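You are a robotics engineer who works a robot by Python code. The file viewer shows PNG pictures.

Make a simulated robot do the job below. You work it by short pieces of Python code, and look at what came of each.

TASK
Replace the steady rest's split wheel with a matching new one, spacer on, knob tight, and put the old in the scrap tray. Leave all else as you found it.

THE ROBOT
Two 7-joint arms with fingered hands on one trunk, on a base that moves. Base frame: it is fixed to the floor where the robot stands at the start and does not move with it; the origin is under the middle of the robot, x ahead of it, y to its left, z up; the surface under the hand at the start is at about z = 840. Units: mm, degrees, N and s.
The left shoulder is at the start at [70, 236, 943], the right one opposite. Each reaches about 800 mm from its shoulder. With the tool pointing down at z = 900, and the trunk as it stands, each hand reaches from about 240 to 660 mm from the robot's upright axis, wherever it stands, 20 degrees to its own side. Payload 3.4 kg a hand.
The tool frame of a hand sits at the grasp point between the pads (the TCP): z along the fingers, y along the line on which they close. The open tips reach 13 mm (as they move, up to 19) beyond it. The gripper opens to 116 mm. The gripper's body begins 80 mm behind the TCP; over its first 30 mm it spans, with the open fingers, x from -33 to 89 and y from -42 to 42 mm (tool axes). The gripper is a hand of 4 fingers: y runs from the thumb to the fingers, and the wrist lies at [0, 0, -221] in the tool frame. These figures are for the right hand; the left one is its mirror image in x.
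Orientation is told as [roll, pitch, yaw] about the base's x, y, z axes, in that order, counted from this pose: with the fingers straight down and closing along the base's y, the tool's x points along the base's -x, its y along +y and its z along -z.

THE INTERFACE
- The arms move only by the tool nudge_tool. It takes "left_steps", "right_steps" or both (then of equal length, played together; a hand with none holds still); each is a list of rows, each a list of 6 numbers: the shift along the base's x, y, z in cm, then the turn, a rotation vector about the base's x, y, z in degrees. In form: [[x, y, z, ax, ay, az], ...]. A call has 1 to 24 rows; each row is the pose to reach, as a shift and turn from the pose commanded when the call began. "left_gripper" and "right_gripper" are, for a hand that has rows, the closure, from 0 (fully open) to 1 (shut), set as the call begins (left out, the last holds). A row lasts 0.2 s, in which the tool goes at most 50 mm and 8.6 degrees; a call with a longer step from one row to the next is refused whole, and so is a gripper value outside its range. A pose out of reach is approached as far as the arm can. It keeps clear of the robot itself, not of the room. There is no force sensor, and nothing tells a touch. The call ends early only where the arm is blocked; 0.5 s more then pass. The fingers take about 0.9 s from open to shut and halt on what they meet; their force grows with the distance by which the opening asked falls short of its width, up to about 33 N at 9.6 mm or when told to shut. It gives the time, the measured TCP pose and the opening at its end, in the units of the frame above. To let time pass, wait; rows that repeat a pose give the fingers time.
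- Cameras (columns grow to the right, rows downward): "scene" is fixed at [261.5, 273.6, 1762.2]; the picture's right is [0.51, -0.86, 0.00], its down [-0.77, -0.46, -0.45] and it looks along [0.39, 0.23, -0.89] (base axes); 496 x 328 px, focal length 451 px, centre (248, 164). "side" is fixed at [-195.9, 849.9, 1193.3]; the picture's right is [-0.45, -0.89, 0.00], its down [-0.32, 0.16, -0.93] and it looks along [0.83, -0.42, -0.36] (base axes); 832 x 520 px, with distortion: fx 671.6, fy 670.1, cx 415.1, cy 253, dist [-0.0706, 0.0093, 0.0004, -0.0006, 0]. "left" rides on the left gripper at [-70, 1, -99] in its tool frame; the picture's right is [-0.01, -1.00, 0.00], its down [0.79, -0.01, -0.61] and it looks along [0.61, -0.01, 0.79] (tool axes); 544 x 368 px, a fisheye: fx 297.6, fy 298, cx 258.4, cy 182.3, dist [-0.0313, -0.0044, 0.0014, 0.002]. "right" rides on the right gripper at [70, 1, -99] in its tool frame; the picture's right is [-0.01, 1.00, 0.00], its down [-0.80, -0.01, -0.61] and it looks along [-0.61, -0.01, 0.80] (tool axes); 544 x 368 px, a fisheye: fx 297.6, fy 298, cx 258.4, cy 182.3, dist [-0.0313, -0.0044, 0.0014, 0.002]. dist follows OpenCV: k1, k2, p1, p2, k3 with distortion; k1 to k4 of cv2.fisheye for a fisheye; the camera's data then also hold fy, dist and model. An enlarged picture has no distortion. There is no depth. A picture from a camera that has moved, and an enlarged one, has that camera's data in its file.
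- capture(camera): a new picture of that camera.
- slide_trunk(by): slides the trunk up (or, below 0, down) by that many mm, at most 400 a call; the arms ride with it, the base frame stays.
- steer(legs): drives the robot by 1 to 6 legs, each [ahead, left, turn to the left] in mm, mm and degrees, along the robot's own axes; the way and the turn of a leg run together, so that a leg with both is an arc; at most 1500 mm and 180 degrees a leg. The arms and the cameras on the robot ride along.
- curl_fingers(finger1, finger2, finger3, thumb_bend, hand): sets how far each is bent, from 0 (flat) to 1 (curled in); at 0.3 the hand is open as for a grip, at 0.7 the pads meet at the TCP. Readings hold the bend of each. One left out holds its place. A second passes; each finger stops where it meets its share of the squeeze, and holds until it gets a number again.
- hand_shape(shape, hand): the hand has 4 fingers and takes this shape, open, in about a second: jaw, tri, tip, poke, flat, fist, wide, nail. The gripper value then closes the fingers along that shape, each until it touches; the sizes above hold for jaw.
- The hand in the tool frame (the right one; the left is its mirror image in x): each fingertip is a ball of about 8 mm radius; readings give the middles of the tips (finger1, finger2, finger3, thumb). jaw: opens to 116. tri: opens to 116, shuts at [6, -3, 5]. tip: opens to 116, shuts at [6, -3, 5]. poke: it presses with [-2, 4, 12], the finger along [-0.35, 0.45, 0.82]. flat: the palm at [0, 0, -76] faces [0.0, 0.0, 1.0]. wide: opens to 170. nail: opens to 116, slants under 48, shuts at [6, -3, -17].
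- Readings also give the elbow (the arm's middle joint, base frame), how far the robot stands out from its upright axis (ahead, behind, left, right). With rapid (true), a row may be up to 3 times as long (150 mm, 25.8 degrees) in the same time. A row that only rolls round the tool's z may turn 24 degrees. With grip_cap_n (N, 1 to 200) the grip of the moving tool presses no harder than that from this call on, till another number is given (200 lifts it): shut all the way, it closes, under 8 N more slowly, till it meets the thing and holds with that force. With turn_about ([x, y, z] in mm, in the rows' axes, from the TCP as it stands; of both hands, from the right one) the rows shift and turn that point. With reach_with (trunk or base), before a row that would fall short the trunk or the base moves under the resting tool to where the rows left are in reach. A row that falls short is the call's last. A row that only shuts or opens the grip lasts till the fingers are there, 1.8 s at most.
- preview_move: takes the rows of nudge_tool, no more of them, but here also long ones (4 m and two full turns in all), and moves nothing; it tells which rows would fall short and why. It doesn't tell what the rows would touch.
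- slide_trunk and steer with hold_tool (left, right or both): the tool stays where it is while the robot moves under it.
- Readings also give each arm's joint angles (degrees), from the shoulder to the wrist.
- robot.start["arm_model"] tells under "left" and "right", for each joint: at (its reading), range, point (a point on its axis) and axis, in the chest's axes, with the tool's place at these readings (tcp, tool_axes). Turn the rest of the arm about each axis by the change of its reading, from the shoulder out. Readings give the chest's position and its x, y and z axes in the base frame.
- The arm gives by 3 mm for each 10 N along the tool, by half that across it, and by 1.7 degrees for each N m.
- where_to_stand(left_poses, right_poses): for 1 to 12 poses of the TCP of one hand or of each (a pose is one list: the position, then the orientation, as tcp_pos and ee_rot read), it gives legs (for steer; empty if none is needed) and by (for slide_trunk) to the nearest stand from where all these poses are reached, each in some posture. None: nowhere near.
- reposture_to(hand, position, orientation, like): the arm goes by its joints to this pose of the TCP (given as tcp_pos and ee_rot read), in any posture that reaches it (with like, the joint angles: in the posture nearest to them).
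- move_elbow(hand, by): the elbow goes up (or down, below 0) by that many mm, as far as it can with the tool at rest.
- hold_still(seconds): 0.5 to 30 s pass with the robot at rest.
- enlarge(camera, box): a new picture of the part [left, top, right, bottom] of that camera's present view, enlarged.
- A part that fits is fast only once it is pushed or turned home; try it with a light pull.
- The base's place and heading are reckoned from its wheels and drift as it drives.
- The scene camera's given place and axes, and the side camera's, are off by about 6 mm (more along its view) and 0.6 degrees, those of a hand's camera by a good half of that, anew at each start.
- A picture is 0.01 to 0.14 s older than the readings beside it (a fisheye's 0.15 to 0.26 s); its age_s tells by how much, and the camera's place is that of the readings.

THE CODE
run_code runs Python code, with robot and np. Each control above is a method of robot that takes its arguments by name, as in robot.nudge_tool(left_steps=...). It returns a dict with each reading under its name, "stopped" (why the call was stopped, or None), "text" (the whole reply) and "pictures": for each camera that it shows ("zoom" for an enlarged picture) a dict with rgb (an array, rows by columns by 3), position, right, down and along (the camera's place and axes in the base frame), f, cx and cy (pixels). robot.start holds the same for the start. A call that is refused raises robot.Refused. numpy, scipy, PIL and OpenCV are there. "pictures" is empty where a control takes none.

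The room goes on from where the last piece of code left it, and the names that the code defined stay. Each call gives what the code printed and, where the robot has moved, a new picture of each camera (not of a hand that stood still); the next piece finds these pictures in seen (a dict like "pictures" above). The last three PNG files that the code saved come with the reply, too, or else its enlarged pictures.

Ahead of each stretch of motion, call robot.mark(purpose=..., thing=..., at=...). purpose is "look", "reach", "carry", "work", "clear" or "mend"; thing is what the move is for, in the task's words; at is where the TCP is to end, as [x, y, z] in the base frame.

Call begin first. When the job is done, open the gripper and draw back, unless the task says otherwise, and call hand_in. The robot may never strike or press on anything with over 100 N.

Request:
begin()

```text
The code runs in /workdir/runs/start0.
clock: 0.0
left_tcp_pos: [368.9, 436.4, 1085.5]
left_ee_rot: [0.0, 0.0, -0.1]
left_grip_width: 115.8
left_shape: jaw
left_bend: [0.3, 0.3, 0.3, 0.3]
left_fingertips: [[-19.1, 66.6, 4.3], [19.2, 65.8, 4.6], [19.1, -66.4, 6.0], [-18.8, -66.5, 5.1]]
left_joint angles: [-1.3, 141.0, 15.4, 67.9, -42.7, 115.2, -92.9]
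left_elbow: [103.2, 401.9, 1159.4]
right_tcp_pos: [468.8, 76.3, 992.6]
right_ee_rot: [0.0, 0.0, 0.0]
right_grip_width: 116.1
right_shape: jaw
right_bend: [0.3, 0.3, 0.3, 0.3]
right_fingertips: [[18.9, 66.7, 4.9], [-19.2, 65.8, 5.3], [-19.6, -66.4, 5.0], [19.4, -66.2, 4.6]]
right_joint angles: [121.1, -17.3, -79.7, 30.2, -74.3, 115.2, 143.8]
right_elbow: [286.1, -127.7, 1077.6]
trunk travel left (down, up): [-450.0, 490.0]
robot x, y, heading: [1.6, 0.7, -0.1]
stands out: [518.0, 263.0, 513.0, 300.0]
chest position: [2.1, 1.1, 942.6]
chest axes: [[1.0, 0.0, -0.0023], [0.0, 1.0, -0.0018], [0.0023, 0.0018, 1.0]]
at 0 s; pictures: scene, right, left, side
```

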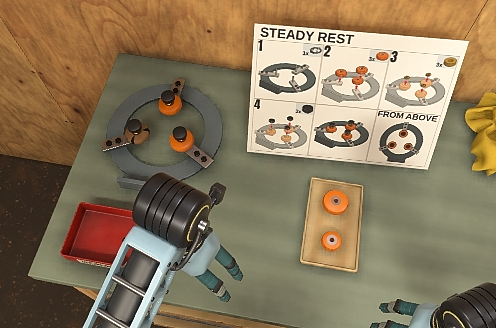

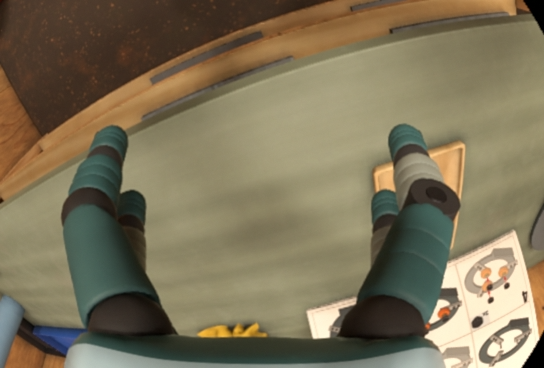

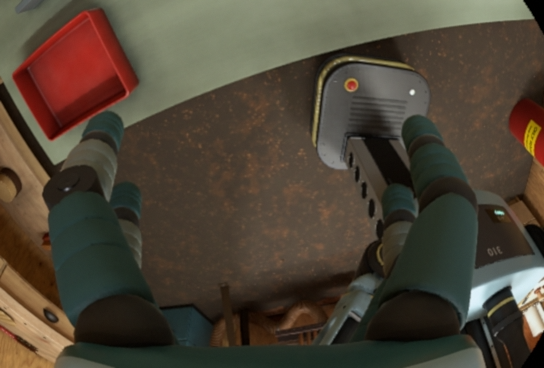

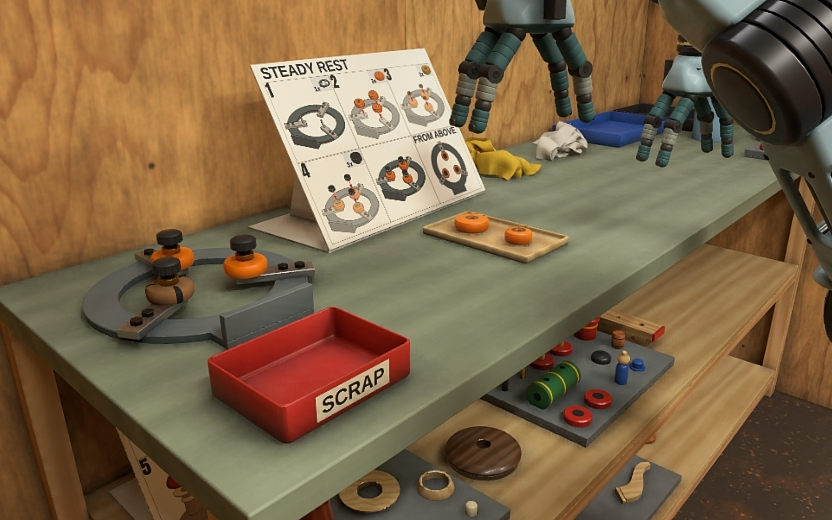

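```python
from PIL import Image
import json
print(robot.start.keys())
print(robot.start["arm_model"])
def save(p,name):
    Image.fromarray(np.asarray(p['rgb']).astype(np.uint8)).save(name)
r=robot.enlarge(camera="scene",box=[245,20,470,175]); save(r['pictures']['zoom'],'z1.png'); print(r['text'])
print({k:v for k,v in r['pictures']['zoom'].items() if k!='rgb'}, r['pictures']['zoom']['rgb'].shape)
r=robot.enlarge(camera="scene",box=[95,70,230,195]); save(r['pictures']['zoom'],'z2.png'); zs_rest=r['pictures']['zoom']
r=robot.enlarge(camera="side",box=[100,215,290,345]); save(r['pictures']['zoom'],'z3.png'); zd_rest=r['pictures']['zoom']
```

```text
dict_keys(['stopped', 'text', 'clock', 'left_tcp_pos', 'left_ee_rot', 'left_grip_width', 'left_shape', 'left_bend', 'left_fingertips', 'left_joint angles', 'left_elbow', 'right_tcp_pos', 'right_ee_rot', 'right_grip_width', 'right_shape', 'right_bend', 'right_fingertips', 'right_joint angles', 'right_elbow', 'trunk travel left (down, up)', 'robot x, y, heading', 'stands out', 'chest position', 'chest axes', 'pictures', 'arm_model'])
{'left': {'at': [-1.28, 140.99, 15.42, 67.85, -42.73, 115.23, -92.9], 'range': [[-66.0, 170.0], [-23.0, 147.0], [-147.0, 147.0], [2.0, 144.0], [-164.0, 164.0], [-115.0, 115.0], [-172.0, 172.0]], 'point': [[67.8, 167.5, 0.5], [67.8, 234.4, 0.7], [69.1, 285.9, 64.5], [99.8, 400.2, 217.7], [177.4, 423.5, 278.5], [363.5, 432.9, 367.2], [363.7, 433.0, 312.2]], 'axis': [[0.0, -1.0, -0.0018], [0.9998, 0.0, -0.0201], [-0.0156, -0.6281, -0.778], [0.2536, 0.7502, -0.6107], [-0.9017, -0.0452, -0.43], [-0.0513, 0.9987, 0.0026], [-0.004, -0.0028, 1.0]], 'slides': [False, False, False, False, False, False, False], 'tcp': [364.4, 433.5, 145.8], 'tool_axes': [[-1.0, -0.0007, -0.004], [-0.0007, 1.0, 0.0028], [0.004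, 0.0028, -1.0]]}, 'right': {'at': [121.08, -17.33, -79.69, 30.16, -74.28, 115.16, 143.77], 'range': [[-66.0, 170.0], [-23.0, 147.0], [-147.0, 147.0], [2.0, 144.0], [-164.0, 164.0], [-115.0, 115.0], [-172.0, 172.0]], 'point': [[67.8, -170.9, -0.1], [67.8, -237.8, -0.2], [134.8, -213.4, 40.4], [281.3, -129.6, 135.3], [353.4, -77.9, 184.1], [463.4, 72.5, 272.8], [463.7, 72.7, 217.8]], 'axis': [[0.0, -1.0, -0.0018], [0.5182, 0.0015, -0.8553], [0.8164, 0.297, 0.4952], [-0.4642, -0.1725, 0.8688], [0.5334, 0.7286, 0.4297], [-0.8064, 0.5913, -0.0017], [0.0043, 0.003, -1.0]], 'slides': [False, False, False, False, False, False, False], 'tcp': [464.4, 73.2, 51.4], 'tool_axes': [[-1.0, 0.0003, -0.0043], [0.0003, 1.0, 0.003], [0.0043, 0.003, -1.0]]}}
2.12 times; it has an f, cx and cy of its own
{'position': array([ 261.5,  273.6, 1762.2]), 'right': array([ 0.5111, -0.8595,  0.    ]), 'down': array([-0.7657, -0.4553, -0.4543]), 'along': array([ 0.3905,  0.2322, -0.8908]), 'f': 953.5, 'cx': 16.3, 'cy': 304.7, 'age_s': 0.041} (328, 496, 3)
at 0 s; pictures: z1.png, z2.png, z3.png
```

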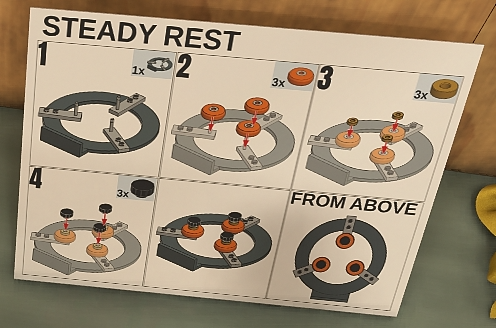

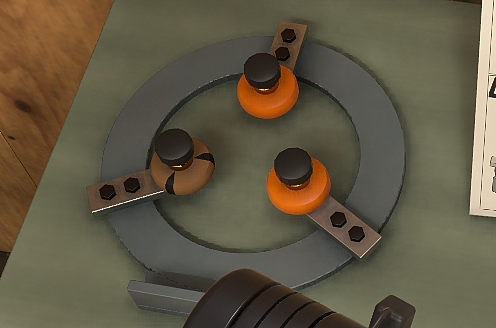

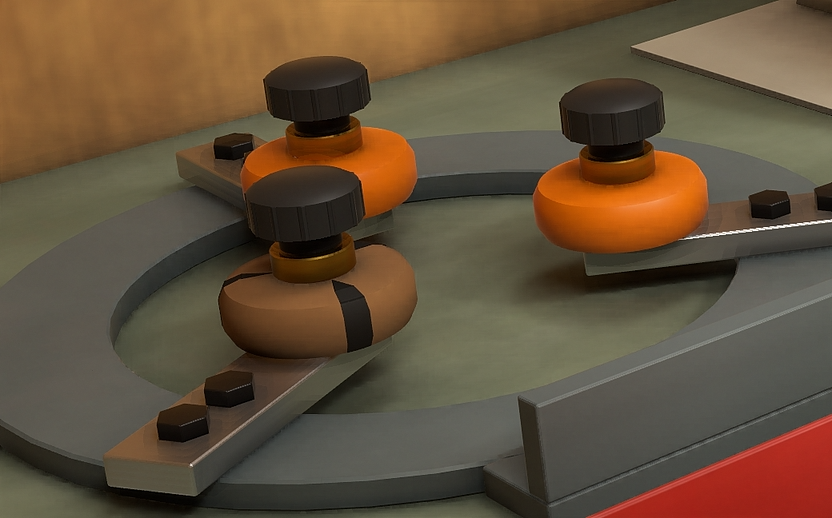

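```python
r=robot.enlarge(camera="side",box=[415,195,575,275]); save(r['pictures']['zoom'],'z1.png'); zd_new=r['pictures']['zoom']
r=robot.enlarge(camera="scene",box=[285,172,385,275]); save(r['pictures']['zoom'],'z2.png'); zs_new=r['pictures']['zoom']
r=robot.enlarge(camera="side",box=[245,40,495,255]); save(r['pictures']['zoom'],'z3.png')
```

```text
at 0 s; pictures: z1.png, z2.png, z3.png
```

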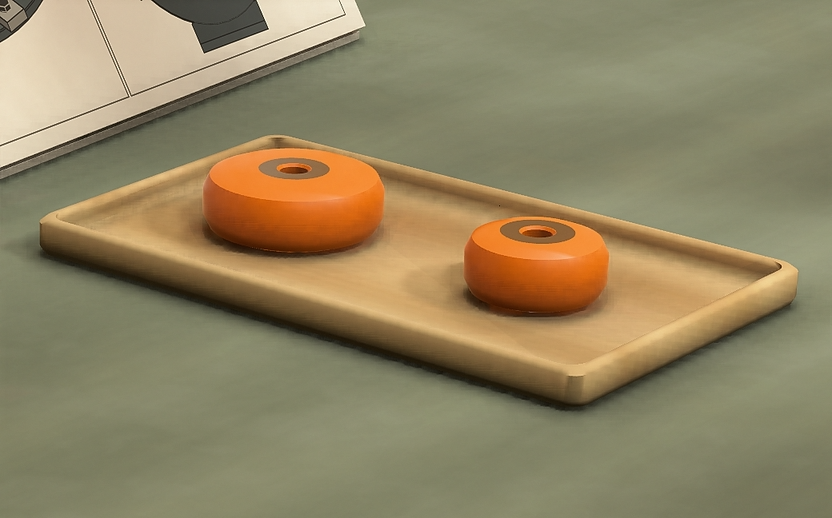

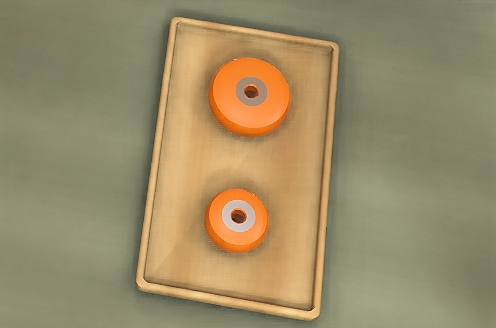

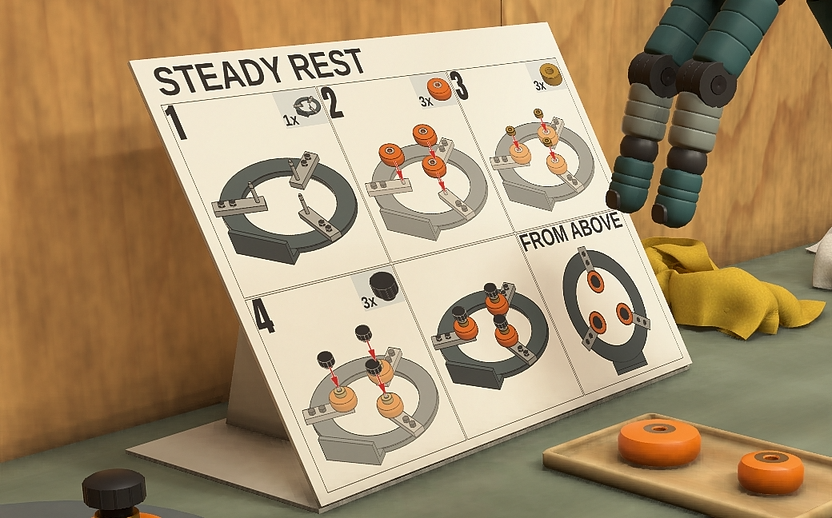

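```python
import cv2
def ray(p,u,v):
    if p.get('model') and 'dist' in p:
        K=np.array([[p['f'],0,p['cx']],[0,p.get('fy',p['f']),p['cy']],[0,0,1.]])
        pt=np.array([[[u,v]]],float)
        if 'fish' in p['model']:
            x,y=cv2.fisheye.undistortPoints(pt,K,np.array(p['dist'],float)[:4])[0,0]
        else:
            x,y=cv2.undistortPoints(pt,K,np.array(p['dist'],float))[0,0]
    else:
        x=(u-p['cx'])/p['f']; y=(v-p['cy'])/p.get('fy',p['f'])
    d=np.array(p['along'])+x*np.array(p['right'])+y*np.array(p['down'])
    return np.array(p['position'],float), d/np.linalg.norm(d)
def tri(*obs):
    A=np.zeros((3,3));b=np.zeros(3);R=[]
    for p,u,v in obs:
        o,d=ray(p,u,v);M=np.eye(3)-np.outer(d,d);A+=M;b+=M@o;R.append((o,M))
    X=np.linalg.solve(A,b)
    return X.round(1),[round(float(np.linalg.norm(M@(X-o))),1) for o,M in R]
def onz(p,u,v,z):
    o,d=ray(p,u,v);return (o+d*(z-o[2])/d[2])
def proj(p,X):
    X=np.atleast_2d(np.array(X,float))-np.array(p['position'])
    c=np.stack([X@np.array(p['right']),X@np.array(p['down']),X@np.array(p['along'])],1)
    if p.get('model') and 'dist' in p:
        K=np.array([[p['f'],0,p['cx']],[0,p.get('fy',p['f']),p['cy']],[0,0,1.]])
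        if 'fish' in p['model']:
            return cv2.fisheye.projectPoints(c[:,None,:],np.zeros(3),np.zeros(3),K,np.array(p['dist'],float)[:4])[0][:,0]
        return cv2.projectPoints(c,np.zeros(3),np.zeros(3),K,np.array(p['dist'],float))[0][:,0]
    return np.stack([p['cx']+p['f']*c[:,0]/c[:,2],p['cy']+p.get('fy',p['f'])*c[:,1]/c[:,2]],1)
S=robot.start['pictures']
for k in S: print(k,{a:b for a,b in S[k].items() if a!='rgb'})
print('knob split',tri((zs_rest,174,143),(zd_rest,303,184)))
print('knob far',tri((zs_rest,262,67),(zd_rest,317,73)))
print('knob right',tri((zs_rest,293,163),(zd_rest,612,94)))
print('bolt s1',tri((zs_rest,107,191),(zd_rest,183,413)))
print('bolt s2',tri((zs_rest,131,184),(zd_rest,229,380)))
print('bolt r',tri((zs_rest,338,218),(zd_rest,770,197)))
print('big',tri((zs_new,251,92),(zd_new,294,168)))
print('small',tri((zs_new,238,216),(zd_new,538,232)))
print('tray corners',tri((zs_new,138,284),(zd_new,578,374)),tri((zs_new,318,315),(zd_new,795,267)),tri((zs_new,173,18),(zd_new,42,220)))
print('scrap',tri((S['scene'],81,202),(S['side'],209,360)),tri((S['scene'],61,253),(S['side'],288,405)))
def width(p,u1,u2,v,X):
    d=(np.array(X)-p['position'])@p['along']; return abs(u2-u1)*d/p['f']
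```

```text
scene {'position': array([ 261.5,  273.6, 1762.2]), 'right': array([ 0.5111, -0.8595,  0.    ]), 'down': array([-0.7657, -0.4553, -0.4543]), 'along': array([ 0.3905,  0.2322, -0.8908]), 'f': 450.6, 'cx': 248.0, 'cy': 164.0, 'age_s': 0.041}
right {'position': array([ 399.5,   77.4, 1092. ]), 'right': array([ 9.5e-03,  1.0e+00, -5.0e-04]), 'down': array([ 0.7951, -0.0072,  0.6064]), 'along': array([ 0.6063, -0.0061, -0.7951]), 'f': 297.6, 'cx': 258.4, 'cy': 182.3, 'fy': 298.0, 'dist': array([-0.0313, -0.0044,  0.0014,  0.002 ]), 'model': 'fisheye', 'age_s': 0.171}
left {'position': array([ 439.6,  437.5, 1182.8]), 'right': array([ 0.0098, -1.    ,  0.0013]), 'down': array([-0.7934, -0.007 ,  0.6086]), 'along': array([-0.6086, -0.0069, -0.7935]), 'f': 297.6, 'cx': 258.4, 'cy': 182.3, 'fy': 298.0, 'dist': array([-0.0313, -0.0044,  0.0014,  0.002 ]), 'model': 'fisheye', 'age_s': 0.206}
side {'position': array([-195.9,  849.9, 1193.3]), 'right': array([-0.4514, -0.8923,  0.    ]), 'down': array([-0.3199,  0.1618, -0.9335]), 'along': array([ 0.833 , -0.4214, -0.3585]), 'f': 671.6, 'cx': 415.1, 'cy': 253.0, 'fy': 670.1, 'dist': array([-0.0706,  0.0093,  0.0004, -0.0006,  0.    ]), 'model': 'radial', 'age_s': 0.034}
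knob split (array([599. , 777.8, 895.1]), [5.3, 5.3])
knob far (array([703.5, 759.2, 895. ]), [5.6, 5.6])
knob right (array([634.1, 676.2, 896.9]), [4.6, 4.6])
bolt s1 (array([545. , 823. , 852.3]), [5.3, 5.3])
bolt s2 (array([561.5, 808.9, 852.5]), [5.2, 5.2])
bolt r (array([625.7, 628.9, 855. ]), [3.8, 3.8])
big (array([679.4, 302.1, 859.1]), [2.6, 2.6])
small (array([595.5, 270.6, 859.4]), [1.5, 1.5])
tray corners (array([526.3, 305.7, 845.1]), [0.8, 0.8]) (array([567.2, 197.5, 845.9]), [1.0, 1.0]) (array([709.3, 374.7, 844. ]), [2.7, 2.7])
scrap (array([394.5, 771.1, 865.3]), [2.7, 2.7]) (array([286. , 728.1, 868.1]), [0.5, 0.5])
at 0 s; pictures: none, as the robot has not moved
```

```python
print('split wheel',width(zd_rest,218,418,300,[599,778,868]), width(zs_rest,150,215,170,[599,778,868]))
print('right wheel',width(zd_rest,533,709,200,[634,676,868]), width(zs_rest,267,331,180,[634,676,868]))
print('far wheel',width(zd_rest,241,417,200,[703,759,868]), width(zs_rest,237,299,180,[703,759,868]))
print('big',width(zd_new,203,384,200,[679,302,850]),width(zs_new,208,292,200,[679,302,850]))
print('small',width(zd_new,464,609,200,[595,270,850]),width(zs_new,205,269,200,[595,270,850]))
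print('knob',width(zd_rest,244,364,200,[599,778,890]),width(zs_rest,155,194,200,[599,778,890]))
print('spacer',width(zd_rest,270,356,200,[599,778,878]))
print('hole',width(zd_new,277,311,200,[679,302,858]),width(zs_new,244,258,200,[679,302,858]))
r=robot.enlarge(camera="side",box=[130,245,210,315]); save(r['pictures']['zoom'],'z1.png'); zd_sp=r['pictures']['zoom'];print(r['text'])
r=robot.enlarge(camera="scene",box=[100,105,183,160]); save(r['pictures']['zoom'],'z2.png'); zs_sp=r['pictures']['zoom'];print(r['text'])
r=robot.enlarge(camera="side",box=[205,225,285,290]); save(r['pictures']['zoom'],'z3.png'); zd_rt=r['pictures']['zoom'];print(r['text'])
```

```text
split wheel 61.49353272022497 57.47735037638502
right wheel 58.93921295128069 56.05085085003807
far wheel 60.44416879227787 56.722893834052286
big 56.38672908562551 57.499577085511184
small 42.815076087582 42.01473953585616
knob 36.53644797446226 33.839952981476785
spacer 26.325053302424564
hole 10.563926096213601 9.513732148581783
7.30 times; it has an f, cx and cy of its own
5.96 times; it has an f, cx and cy of its own
7.90 times; it has an f, cx and cy of its own
at 0 s; pictures: z1.png, z2.png, z3.png
```

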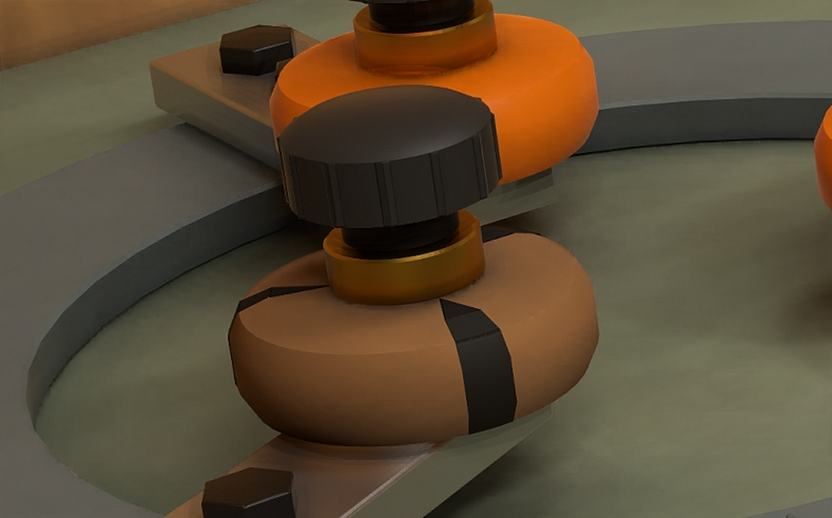

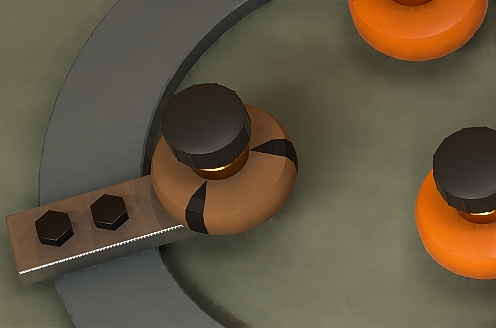

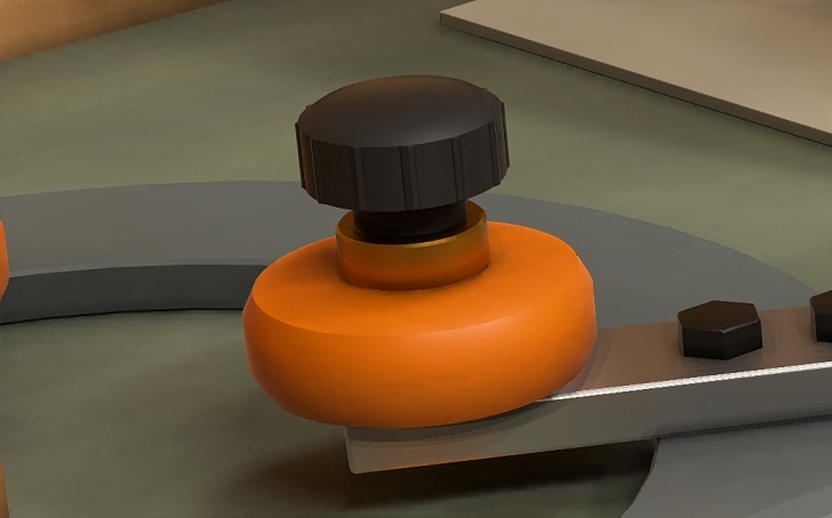

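```python
sc=S['scene'];sd=S['side']
print('corner FL',tri((sc,28,274),(sd,251,519)))
print('corner BL',tri((sc,119,53),(sd,0,287)))
for uv in [(28,274),(150,299),(290,326),(119,53),(250,69),(480,103)]: print(uv,onz(sc,*uv,838).round())
for uv in [(251,519),(500,365),(700,232),(775,183),(0,287)]: print('side',uv,onz(sd,*uv,838).round())
for uv in [(209,360),(288,405),(410,342),(332,307)]: print('scrap side',uv,onz(sd,*uv,870).round())
for uv in [(81,202),(61,253),(132,211),(110,265)]: print('scrap scene',uv,onz(sc,*uv,870).round())
print('sheet',tri((sc,254,23),(sd,250,64)),tri((sc,468,41),(sd,425,48)),tri((sc,247,151),(sd,331,250)),tri((sc,427,171),(sd,485,190)))
L=S['left']
Image.fromarray(L['rgb']).resize((1088,736),Image.LANCZOS).save('z1.png')
Image.fromarray(S['right']['rgb']).resize((1088,736),Image.LANCZOS).save('z2.png')
for uv in [(322,62),(315,140),(425,80),(370,52),(330,168)]:
    print('base',uv,onz(L,*uv,200).round(),onz(L,*uv,100).round())
for yaw in (0,30,90,-60):
    print(yaw,robot.where_to_stand(left_poses=[[599,778,890,0,0,yaw],[599,778,960,0,0,yaw],[679,302,850,0,0,yaw],[370,700,900,0,0,yaw]])['text'])
print(robot.where_to_stand(left_poses=[[599,778,890,0,0,0],[599,778,960,0,0,0],[370,700,900,0,0,0]],right_poses=[[599,778,890,0,0,0],[679,302,850,0,0,0]])['text'])
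```

```text
corner FL (array([218.2, 781.5, 820.8]), [0.2, 0.2])
corner BL (array([780.5, 983.3, 830.9]), [3.0, 3.0])
(28, 274) [219. 772. 838.]
(150, 299) [306. 528. 838.]
(290, 326) [404. 263. 838.]
(119, 53) [775. 974. 838.]
(250, 69) [906. 651. 838.]
(480, 103) [1105.  108.  838.]
side (251, 519) [199. 785. 838.]
side (500, 365) [302. 500. 838.]
side (700, 232) [506. -26. 838.]
side (775, 183) [ 655. -424.  838.]
side (0, 287) [767. 984. 838.]
scrap side (209, 360) [390. 774. 870.]
scrap side (288, 405) [283. 728. 870.]
scrap side (410, 342) [336. 587. 870.]
scrap side (332, 307) [447. 628. 870.]
scrap scene (81, 202) [393. 766. 870.]
scrap scene (61, 253) [286. 728. 870.]
scrap scene (132, 211) [432. 660. 870.]
scrap scene (110, 265) [318. 627. 870.]
sheet (array([ 830.3,  601.6, 1098.3]), [5.5, 5.5]) (array([ 997.3,  221.5, 1100.3]), [3.2, 3.2]) (array([697. , 536.6, 836.7]), [2.5, 2.5]) (array([862.5, 157.6, 840.1]), [4.7, 4.7])
base (322, 62) [199. 219. 200.] [175. 197. 100.]
base (315, 140) [-109.  214.  200.] [-164.  192.  100.]
base (425, 80) [ 180. -198.  200.] [ 153. -263.  100.]
base (370, 52) [254.  50. 200.] [235.  11. 100.]
base (330, 168) [-238.  136.  200.] [-307.  105.  100.]
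0 legs: [[75.0, 300.0, 0.0], [0.0, 0.0, -30.0]]
by: 200.0
30 legs: [[75.0, 300.0, 0.0], [0.0, 0.0, -30.0]]
by: 200.0
90 legs: [[75.0, 300.0, 0.0], [0.0, 0.0, -30.0]]
by: 200.0
-60 legs: [[75.0, 300.0, 0.0], [0.0, 0.0, -30.0]]
by: 200.0
legs: None
by: None
at 0 s; pictures: scene, side, z1.png, z2.png
```

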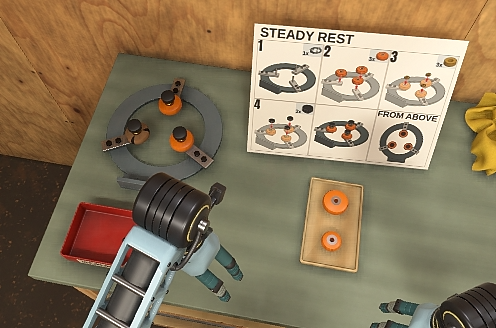

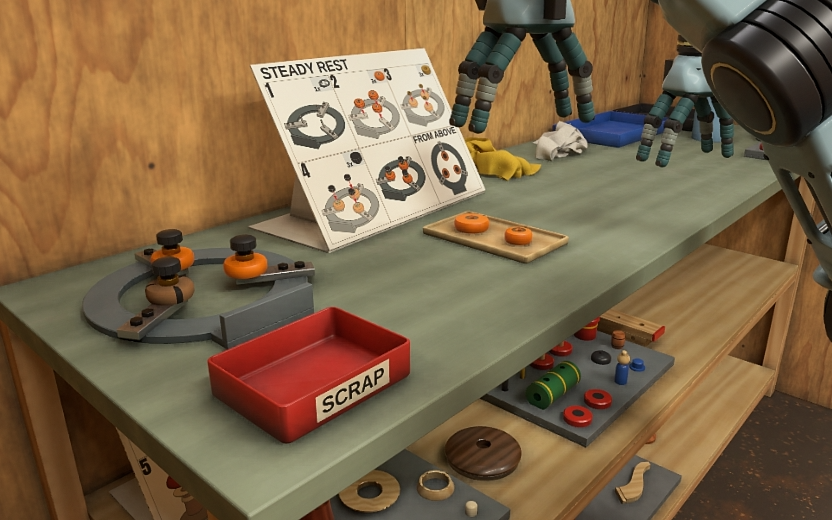

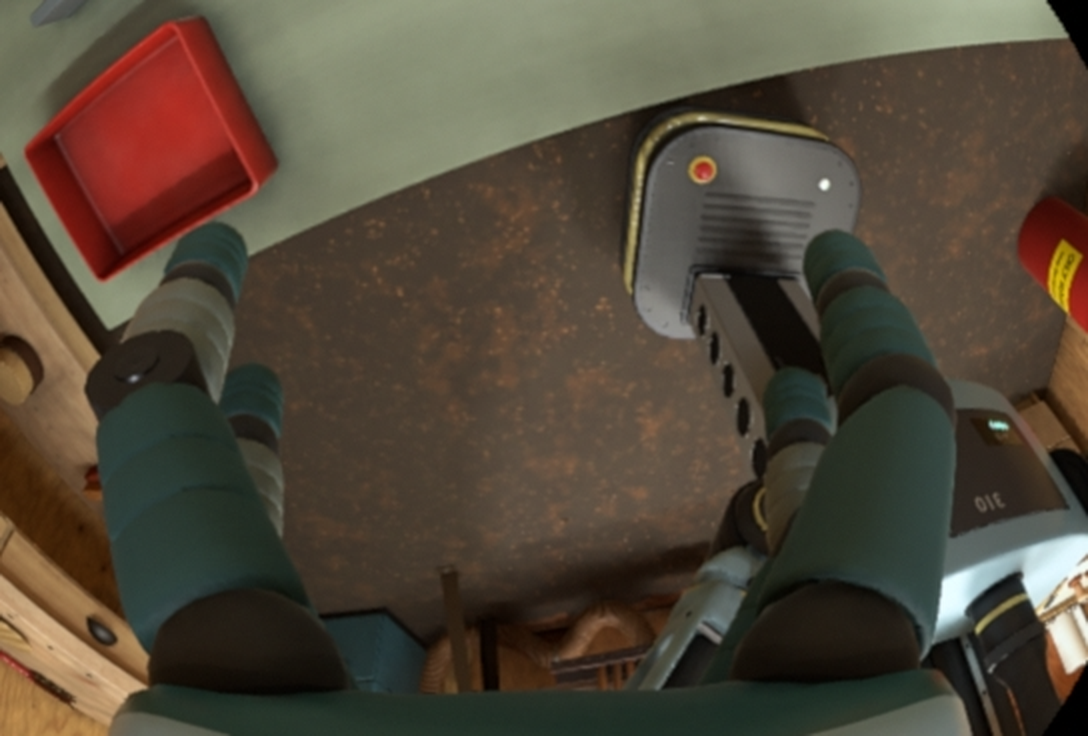

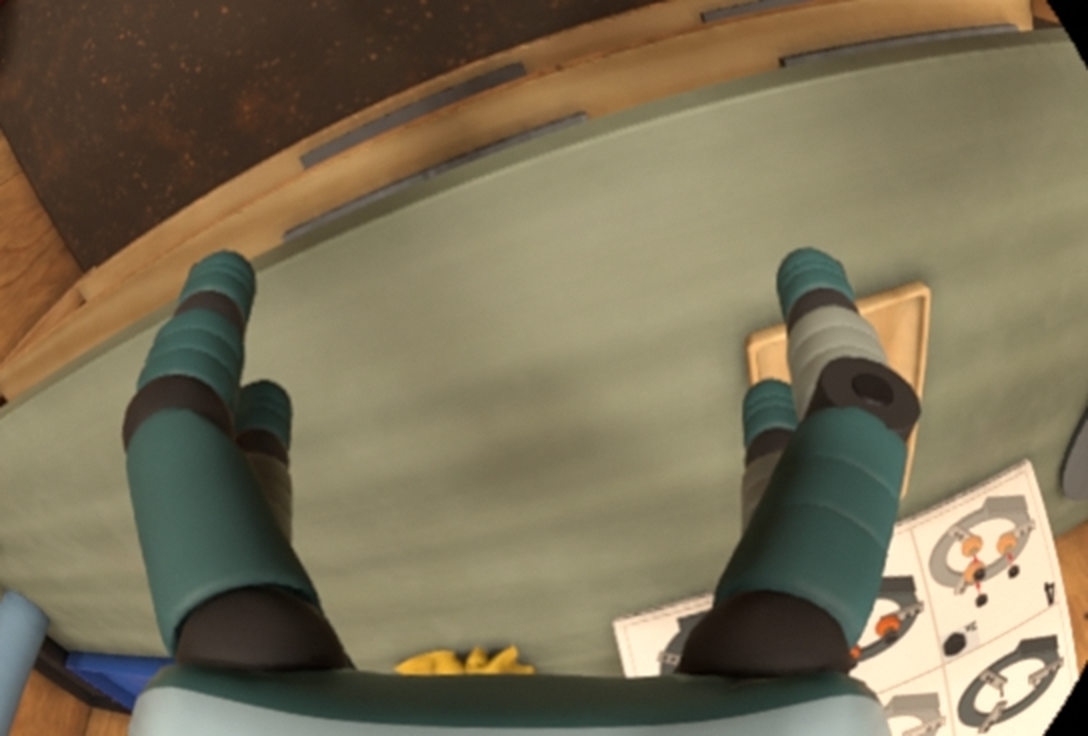

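```python
from scipy.spatial.transform import Rotation as Rot
from scipy.optimize import least_squares
R0=np.diag([-1.,1,-1])
def Rof(rpy): return Rot.from_euler('xyz',rpy,degrees=True).as_matrix()@R0
AM=robot.start['arm_model']['left']
def fk(q):
    R=np.eye(3);t=np.zeros(3);pts=[]
    for i in range(7):
        a=np.array(AM['axis'][i]);p=np.array(AM['point'][i])
        pts.append(R@p+t)
        Ri=Rot.from_rotvec(a/np.linalg.norm(a)*np.radians(q[i]-AM['at'][i])).as_matrix()
        t=t+R@(p-Ri@p);R=R@Ri
    return R@np.array(AM['tcp'])+t,R@np.array(AM['tool_axes']).T,pts
lo=np.array(AM['range'])[:,0];hi=np.array(AM['range'])[:,1]
def ik(P,yaw,stand,q0):
    x,y,h,z=stand;Rc=Rot.from_euler('z',h,degrees=True).as_matrix()
    Pc=Rc.T@(np.array(P)-[x,y,z]);Rt=Rc.T@Rof([0,0,yaw])
    def f(q):
        p,R,_=fk(q);return np.r_[p-Pc,200*Rot.from_matrix(R@Rt.T).as_rotvec(),0.02*(q-q0)[:6]]
    s=least_squares(f,np.clip(q0,lo+.1,hi-.1),bounds=(lo-.5,hi+.5));return s.x.round(),round(np.linalg.norm(s.fun[:6]),1),(Rc@fk(s.x)[2][3]+[x,y,z]).round()
q0=np.array(AM['at'])
st=(19,312,-30,1093)
for P,yaw in [([599,778,890],0),([599,778,890],-60),([599,778,890],90),([599,778,990],0),([679,302,850],-30),([679,302,950],-30),([364,680,880],0),([480,560,850],0)]:
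    print(P,yaw,ik(P,yaw,st,q0))
```

```text
[599, 778, 890] 0 (array([   6.,  120.,  -49.,   72.,  -45.,   67., -103.]), np.float64(0.0), array([ 324.,  693., 1212.]))
[599, 778, 890] -60 (array([   6.,  120.,  -49.,   72.,  -45.,   67., -163.]), np.float64(0.0), array([ 324.,  693., 1212.]))
[599, 778, 890] 90 (array([  6., 120., -49.,  72., -45.,  67., -13.]), np.float64(0.0), array([ 324.,  693., 1212.]))
[599, 778, 990] 0 (array([  14.,  123.,  -41.,   66.,  -51.,   84., -102.]), np.float64(0.0), array([ 306.,  694., 1227.]))
[679, 302, 850] -30 (array([-65., 147.,  35.,  65., -50.,  66., -76.]), np.float64(0.0), array([ 457.,  483., 1176.]))
[679, 302, 950] -30 (array([-55., 147.,  38.,  63., -49.,  79., -77.]), np.float64(0.0), array([ 443.,  490., 1212.]))
[364, 680, 880] 0 (array([ 96., 147., -90., 135., -91., 100., -73.]), np.float64(19.2), array([  95.,  736., 1072.]))
[480, 560, 850] 0 (array([ 12., 135., -45., 130., -63.,  46., -55.]), np.float64(0.0), array([ 281.,  669., 1275.]))
at 0 s; pictures: none, as the robot has not moved
```

```python
robot.mark(purpose="reach",thing="knob of the split wheel",at=[599,778,890])
r=robot.steer(legs=[[-66,298,-30]]);print(r['text'])
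if not r['stopped']:
    r=robot.slide_trunk(by=200,hold_tool='left');print(r['text'])
```

```text
clock: 2.5
left_tcp_pos: [550.2, 498.2, 1086.8]
left_ee_rot: [-0.1, 0.2, -29.3]
left_grip_width: 115.8
left_shape: jaw
left_bend: [0.3, 0.3, 0.3, 0.3]
left_fingertips: [[-19.1, 66.6, 4.3], [19.2, 65.8, 4.6], [19.1, -66.4, 6.0], [-18.8, -66.5, 5.1]]
left_joint angles: [-1.4, 141.0, 15.4, 67.7, -42.7, 115.3, -93.0]
left_elbow: [300.6, 600.3, 1157.3]
right_tcp_pos: [459.9, 134.5, 991.9]
right_ee_rot: [-0.1, 0.1, -29.3]
right_grip_width: 116.1
right_shape: jaw
right_bend: [0.3, 0.3, 0.3, 0.3]
right_fingertips: [[18.9, 66.7, 4.9], [-19.2, 65.8, 5.3], [-19.6, -66.4, 5.0], [19.4, -66.2, 4.6]]
right_joint angles: [121.1, -17.6, -79.7, 29.8, -74.3, 115.2, 143.6]
right_elbow: [199.8, 47.0, 1077.5]
trunk travel left (down, up): [-450.0, 490.0]
robot x, y, heading: [11.8, 301.5, -29.3]
stands out: [518.0, 263.0, 514.0, 300.0]
chest position: [16.2, 297.3, 943.0]
chest axes: [[0.872, -0.4895, -0.0022], [0.4895, 0.872, -0.0023], [0.0031, 0.001, 1.0]]
clock: 6.0
left_tcp_pos: [550.1, 497.7, 1086.5]
left_ee_rot: [-0.1, 0.2, -29.3]
left_grip_width: 115.8
left_shape: jaw
left_bend: [0.3, 0.3, 0.3, 0.3]
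left_fingertips: [[-19.1, 66.6, 4.3], [19.2, 65.8, 4.6], [19.1, -66.4, 6.0], [-18.8, -66.5, 5.1]]
left_joint angles: [13.3, 122.2, -4.8, 105.8, -57.1, 90.7, -79.1]
left_elbow: [297.3, 671.3, 1289.6]
right_tcp_pos: [460.8, 133.9, 1192.6]
right_ee_rot: [-0.1, 0.1, -29.3]
right_grip_width: 116.1
right_shape: jaw
right_bend: [0.3, 0.3, 0.3, 0.3]
right_fingertips: [[18.9, 66.7, 4.9], [-19.2, 65.8, 5.3], [-19.6, -66.4, 5.0], [19.4, -66.2, 4.6]]
right_joint angles: [121.1, -17.4, -79.6, 30.1, -74.3, 115.2, 143.8]
right_elbow: [200.5, 45.2, 1276.6]
trunk travel left (down, up): [-650.0, 290.0]
robot x, y, heading: [11.8, 301.5, -29.3]
stands out: [518.0, 263.0, 541.0, 300.0]
chest position: [16.5, 297.7, 1142.5]
chest axes: [[0.872, -0.4896, -0.0021], [0.4896, 0.872, -0.002], [0.0028, 0.0007, 1.0]]
at 6 s; pictures: scene, right, left, side
```

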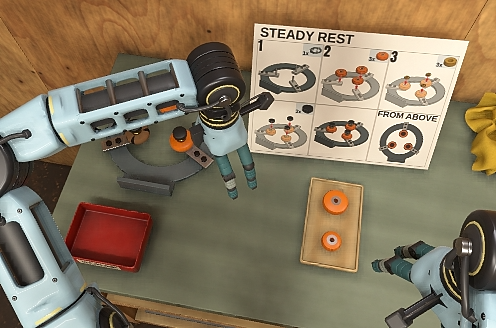

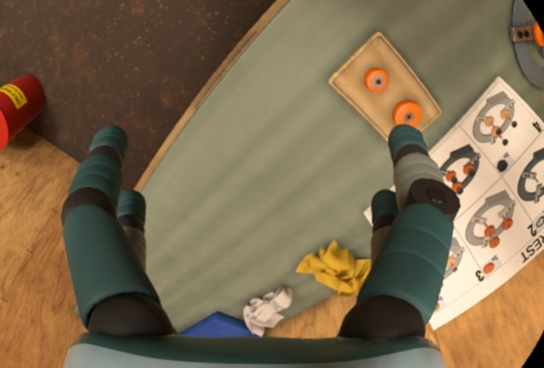

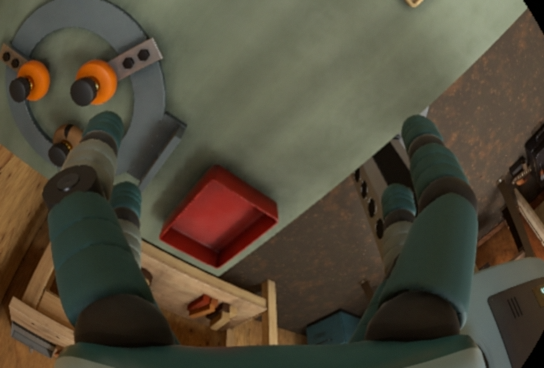

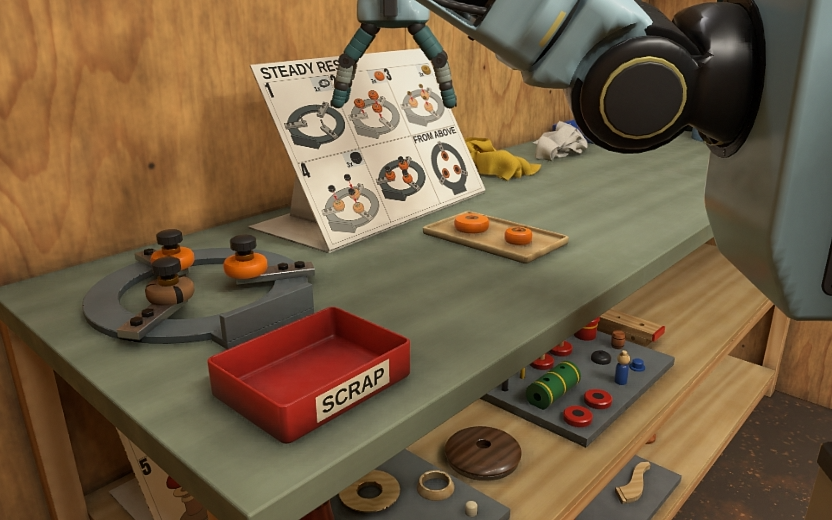

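```python
last=r
V1=seen['left']
z=robot.enlarge(camera="left",box=[0,20,190,175]); v1z=z['pictures']['zoom']; save(v1z,'z1.png'); print({k:v for k,v in v1z.items() if k!='rgb'})
z=robot.enlarge(camera="left",box=[150,155,295,275]); v1s=z['pictures']['zoom']; save(v1s,'z2.png')
z=robot.enlarge(camera="right",box=[325,25,445,140]); v1r=z['pictures']['zoom']; save(v1r,'z3.png')
cmdP=np.array(last['left_tcp_pos'],float); cmdR=Rof(last['left_ee_rot'])
def rows_to(way,step=40,ang=8.0,ease=True):
    """way: list of (P, yaw-unwrapped delta handled by R). Returns rows relative to the commanded pose."""
    rows=[];P0=cmdP.copy();Ra=cmdR.copy()
    for P,R in way:
        P=np.array(P,float);rv=Rot.from_matrix(R@Ra.T).as_rotvec()
        n=int(max(1,np.ceil(np.linalg.norm(P-P0)/step),np.ceil(np.degrees(np.linalg.norm(rv))/ang)))
        for i in range(1,n+1):
            s=i/n;Pi=P0+(P-P0)*s;Ri=Rot.from_rotvec(rv*s).as_matrix()@Ra
            rows.append(list((Pi-cmdP)/10)+list(np.degrees(Rot.from_matrix(Ri@cmdR.T).as_rotvec())))
        P0=P;Ra=R
    return [[float(x) for x in w] for w in rows]
def Y(yaw): return Rof([0,0,yaw])
def brief(r):
    print('t',r['clock'],'pos',r['left_tcp_pos'],'rot',r['left_ee_rot'],'w',r['left_grip_width'],'q',r['left_joint angles'],'stopped',r['stopped'])
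rows=rows_to([([599,778,975],Y(-60))])
print(len(rows),robot.preview_move(left_steps=rows)['text'])
```

```text
{'position': array([ 610.9,  463.5, 1182.8]), 'right': array([-0.4813, -0.8765,  0.001 ]), 'down': array([-0.6949,  0.3824,  0.6091]), 'along': array([-0.5342,  0.2924, -0.7932]), 'f': 422.3, 'cx': 642.8, 'cy': 478.6, 'age_s': 0.218}
8 every row is in reach
left fingertips at the last pose, as now bent (base frame): [[664.0, 794.0, 970.0], [645.0, 827.0, 970.0], [531.0, 760.0, 970.0], [550.0, 728.0, 970.0]]
at 6 s; pictures: scene, side, z1.png, z2.png, z3.png
```

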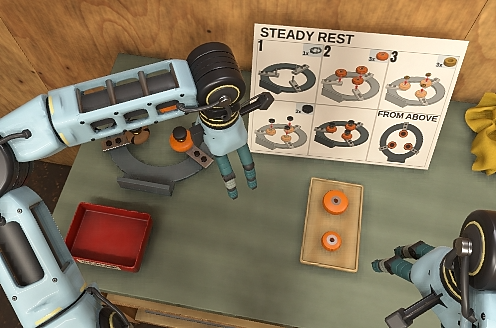

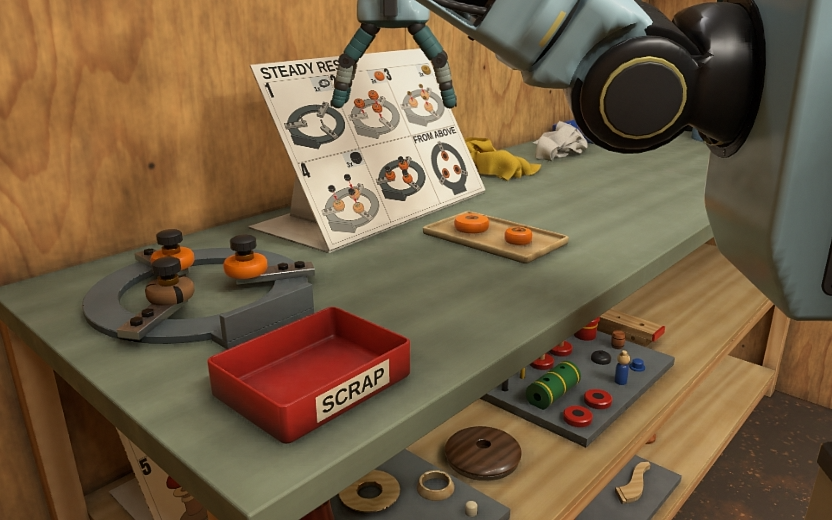

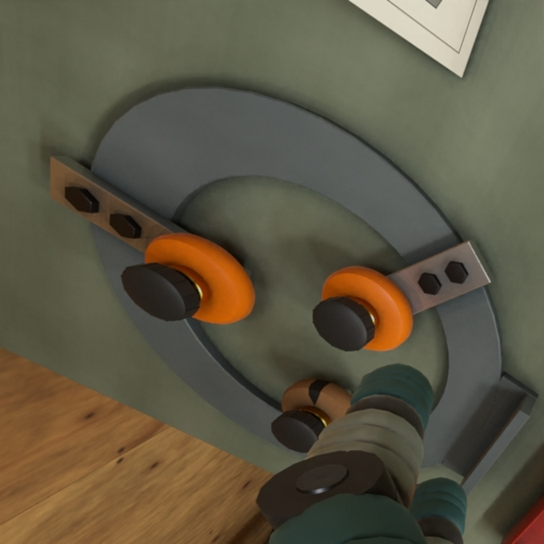

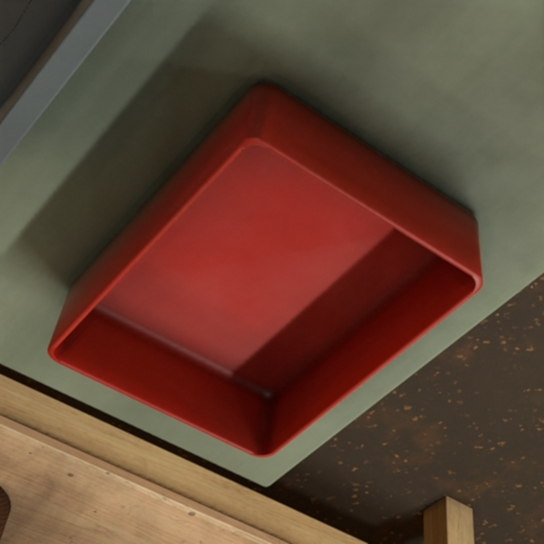

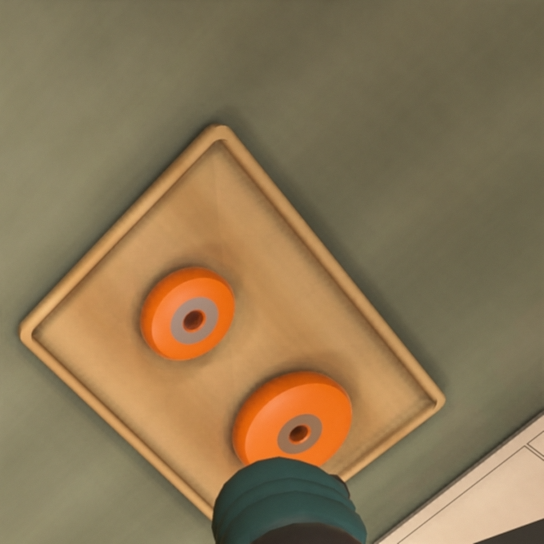

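```python
print(onz(v1z,296,432,898),onz(v1z,337,324,898),onz(v1z,152,293,898))
print(onz(v1r,299,433,860),onz(v1r,193,320,860))
LOG=[]
def go(way,grip=None,step=40,ang=8.0,extra=0,**kw):
    global cmdP,cmdR,last
    rows=rows_to(way,step,ang)
    rows+= [rows[-1]]*extra
    a=dict(left_steps=rows,**kw)
    if grip is not None:a['left_gripper']=grip
    r=robot.nudge_tool(**a);last=r
    if r['stopped']: print('STOPPED',r['text'])
    cmdP=np.array(way[-1][0],float);cmdR=way[-1][1]
    LOG.append((cmdP.copy(),r));brief(r);return r
k0=onz(v1z,296,432,898)
robot.mark(purpose="reach",thing="knob of the split wheel",at=[float(k0[0]),float(k0[1]),892])
r=go([([k0[0],k0[1],968],Y(-60))],grip=0.45)
print(r['left_fingertips'],r['left_bend'])
```

```text
[590.30893933 784.26745896 898.        ] [630.14598543 683.9403931  898.        ] [699.54696393 770.00737415 898.        ]
[691.90101164 300.68052534 860.        ] [606.67649291 267.86168412 860.        ]
t 8.3 pos [589.4, 785.8, 966.6] rot [0.1, -0.5, -59.7] w 63.2 q [36.4, 111.9, -53.4, 69.2, -67.9, 82.4, -158.5] stopped None
[[-18.9, 40.1, 4.3], [19.4, 40.4, 5.4], [19.5, -39.8, 5.2], [-18.2, -40.3, 3.9]] [0.48, 0.48, 0.48, 0.48]
at 8 s; pictures: scene, left, side
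```

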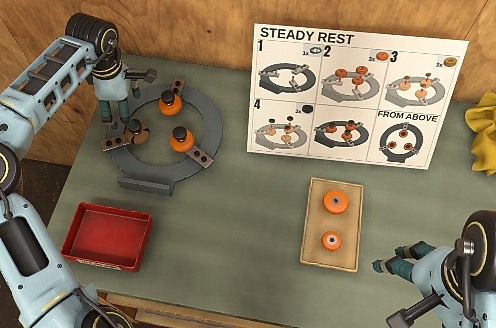

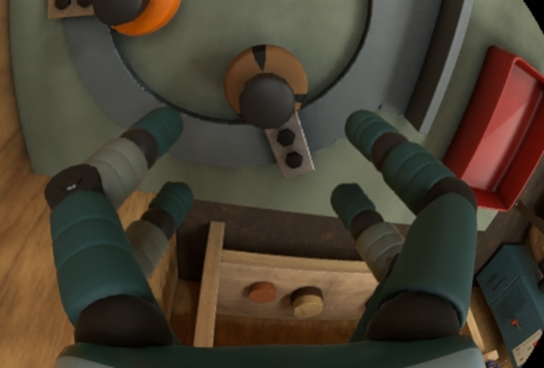

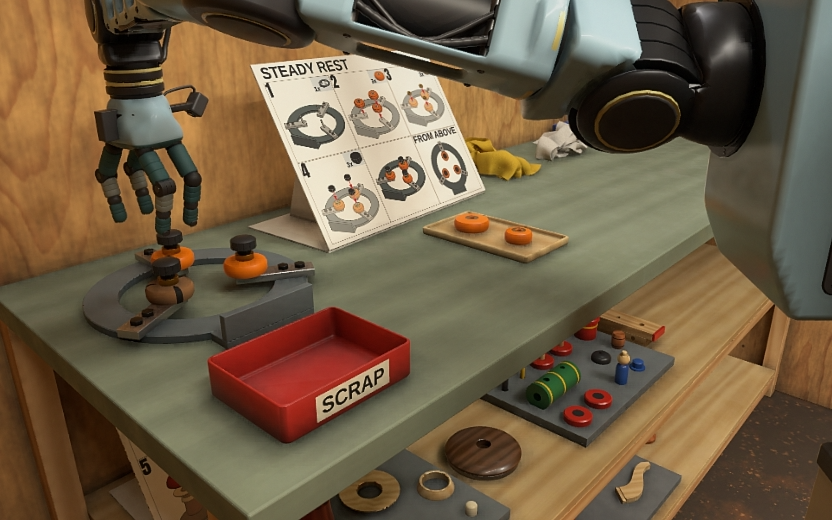

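```python
V2=robot.capture(camera="left")['pictures']['left']
z=robot.enlarge(camera="left",box=[200,35,340,185]); v2z=z['pictures']['zoom']; save(v2z,'z1.png'); print({k:v for k,v in v2z.items() if k!='rgb'})
z=robot.enlarge(camera="left",box=[130,80,420,250]); v2f=z['pictures']['zoom']; save(v2f,'z2.png')
z=robot.enlarge(camera="side",box=[60,180,300,345]); v2s=z['pictures']['zoom']; save(v2s,'z3.png')
st2=last
print(last['text'])
```

```text
{'position': array([ 625.1,  725.3, 1066.3]), 'right': array([-0.8599, -0.5104, -0.0019]), 'down': array([-0.4091,  0.687 ,  0.6007]), 'along': array([-0.3053,  0.5172, -0.7995]), 'f': 951.5, 'cx': 228.1, 'cy': 534.8, 'age_s': 0.219}
clock: 8.3
left_tcp_pos: [589.4, 785.8, 966.6]
left_ee_rot: [0.1, -0.5, -59.7]
left_grip_width: 63.2
left_shape: jaw
left_bend: [0.48, 0.48, 0.48, 0.48]
left_fingertips: [[-18.9, 40.1, 4.3], [19.4, 40.4, 5.4], [19.5, -39.8, 5.2], [-18.2, -40.3, 3.9]]
left_joint angles: [36.4, 111.9, -53.4, 69.2, -67.9, 82.4, -158.5]
left_elbow: [289.8, 713.4, 1221.8]
right_tcp_pos: [460.3, 134.2, 1191.6]
right_ee_rot: [-0.1, 0.1, -29.3]
right_grip_width: 116.1
right_shape: jaw
right_bend: [0.3, 0.3, 0.3, 0.3]
right_fingertips: [[18.9, 66.7, 4.9], [-19.2, 65.8, 5.3], [-19.6, -66.4, 5.0], [19.4, -66.2, 4.6]]
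right_joint angles: [121.1, -17.4, -79.7, 30.0, -74.3, 115.3, 143.6]
right_elbow: [199.8, 45.3, 1277.6]
left joints allow a turn about the tool's z of: [10.0, -360.0]
trunk travel left (down, up): [-650.0, 290.0]
robot x, y, heading: [11.8, 301.5, -29.3]
stands out: [519.0, 263.0, 780.0, 300.0]
chest position: [16.2, 298.1, 1142.9]
chest axes: [[0.8719, -0.4896, -0.0017], [0.4896, 0.8719, -0.0022], [0.0026, 0.001, 1.0]]
at 8 s; pictures: z1.png, z2.png, z3.png
```

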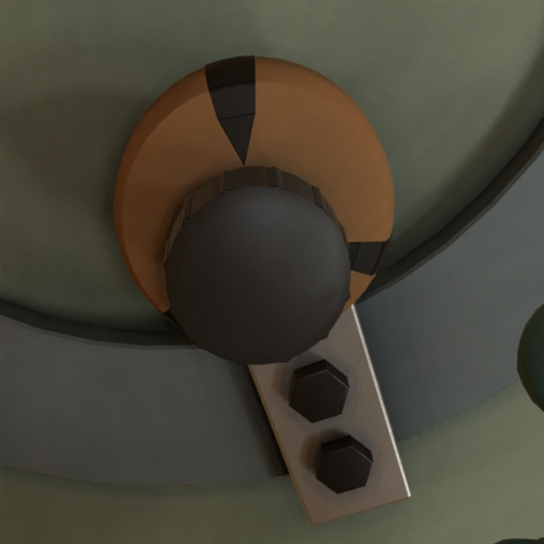

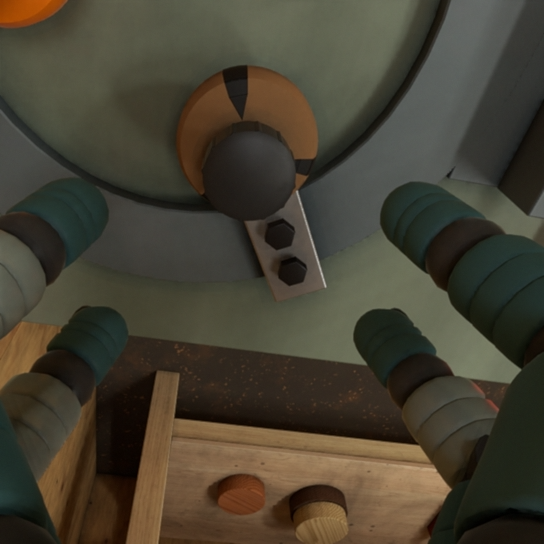

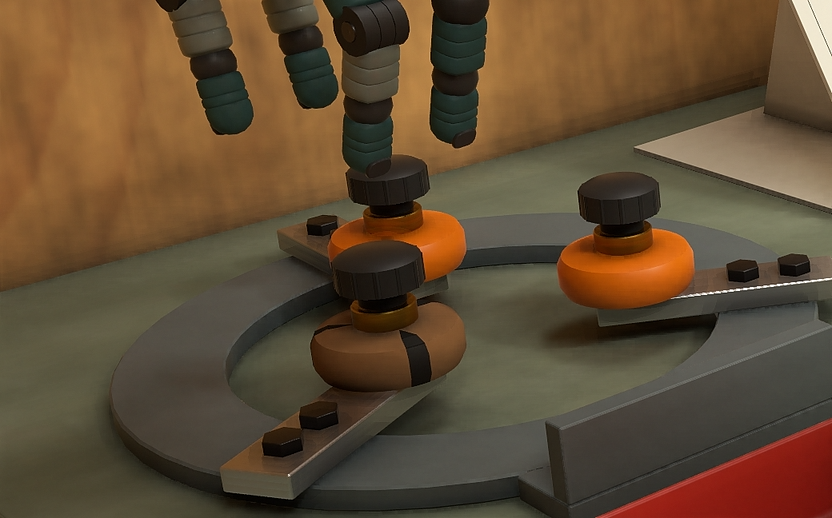

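```python
def tips(r):
    R=Rof(r['left_ee_rot']);return np.array(r['left_tcp_pos'])+np.array(r['left_fingertips'])@R.T
T=tips(last);print(T.round(1))
print('side',proj(v2s,T).round(1))
print('hand',proj(v2f,T).round(1), v2f['f'], [round(8*v2f['f']/((t-v2f['position'])@v2f['along']),1) for t in T])
print('knob',tri((v1z,296,432),(v2z,257,275)))
for zz in (890,895,900,905):
    X=onz(v2z,257,275,zz);print(zz,X.round(1),width(v2z,164,351,0,X))
def draw(p,circles=(),pts=(),name='z1.png',scale=2,gain=1.0):
    im=cv2.resize(np.clip(np.asarray(p['rgb'])*float(gain),0,255).astype(np.uint8),None,fx=scale,fy=scale,interpolation=cv2.INTER_CUBIC)
    for c,rad in circles:
        a=np.linspace(0,2*np.pi,72);X=np.array(c)+np.stack([np.cos(a),np.sin(a),0*a],1)*rad
        for u in (proj(p,X)+.5)*scale-.5: cv2.circle(im,(int(round(u[0])),int(round(u[1]))),1,(0,255,255),-1)
    for X in pts:
        u=((proj(p,X)+.5)*scale-.5)[0];cv2.drawMarker(im,(int(round(u[0])),int(round(u[1]))),(255,0,255),cv2.MARKER_CROSS,10,1)
    Image.fromarray(im).save(name)
draw(v2s,pts=T,name='z1.png',scale=1.5,gain=1.5);draw(v2f,pts=T,name='z2.png',gain=1.5)
```

```text
[[633.6 789.7 962.5]
 [614.5 822.9 961.1]
 [545.2 782.5 961.2]
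 [563.8 749.7 962.8]]
side [[321.5  75.3]
 [233.5 103.8]
 [372.8 140.9]
 [459.1 109.4]]
hand [[ 65.1 215.7]
 [ 92.7 335.4]
 [372.1 337.6]
 [404.3 221.3]] 480.5 [np.float64(33.8), np.float64(27.9), np.float64(27.8), np.float64(33.7)]
knob (array([589.5, 777.7, 904.4]), [1.3, 1.3])
890 [584.9 782.8 890. ] 35.95543094680026
895 [586.  781.1 895. ] 34.93570800446333
900 [587.2 779.5 900. ] 33.9159850621264
905 [588.3 777.9 905. ] 32.89626211978947
at 8 s; pictures: z1.png, z2.png
```

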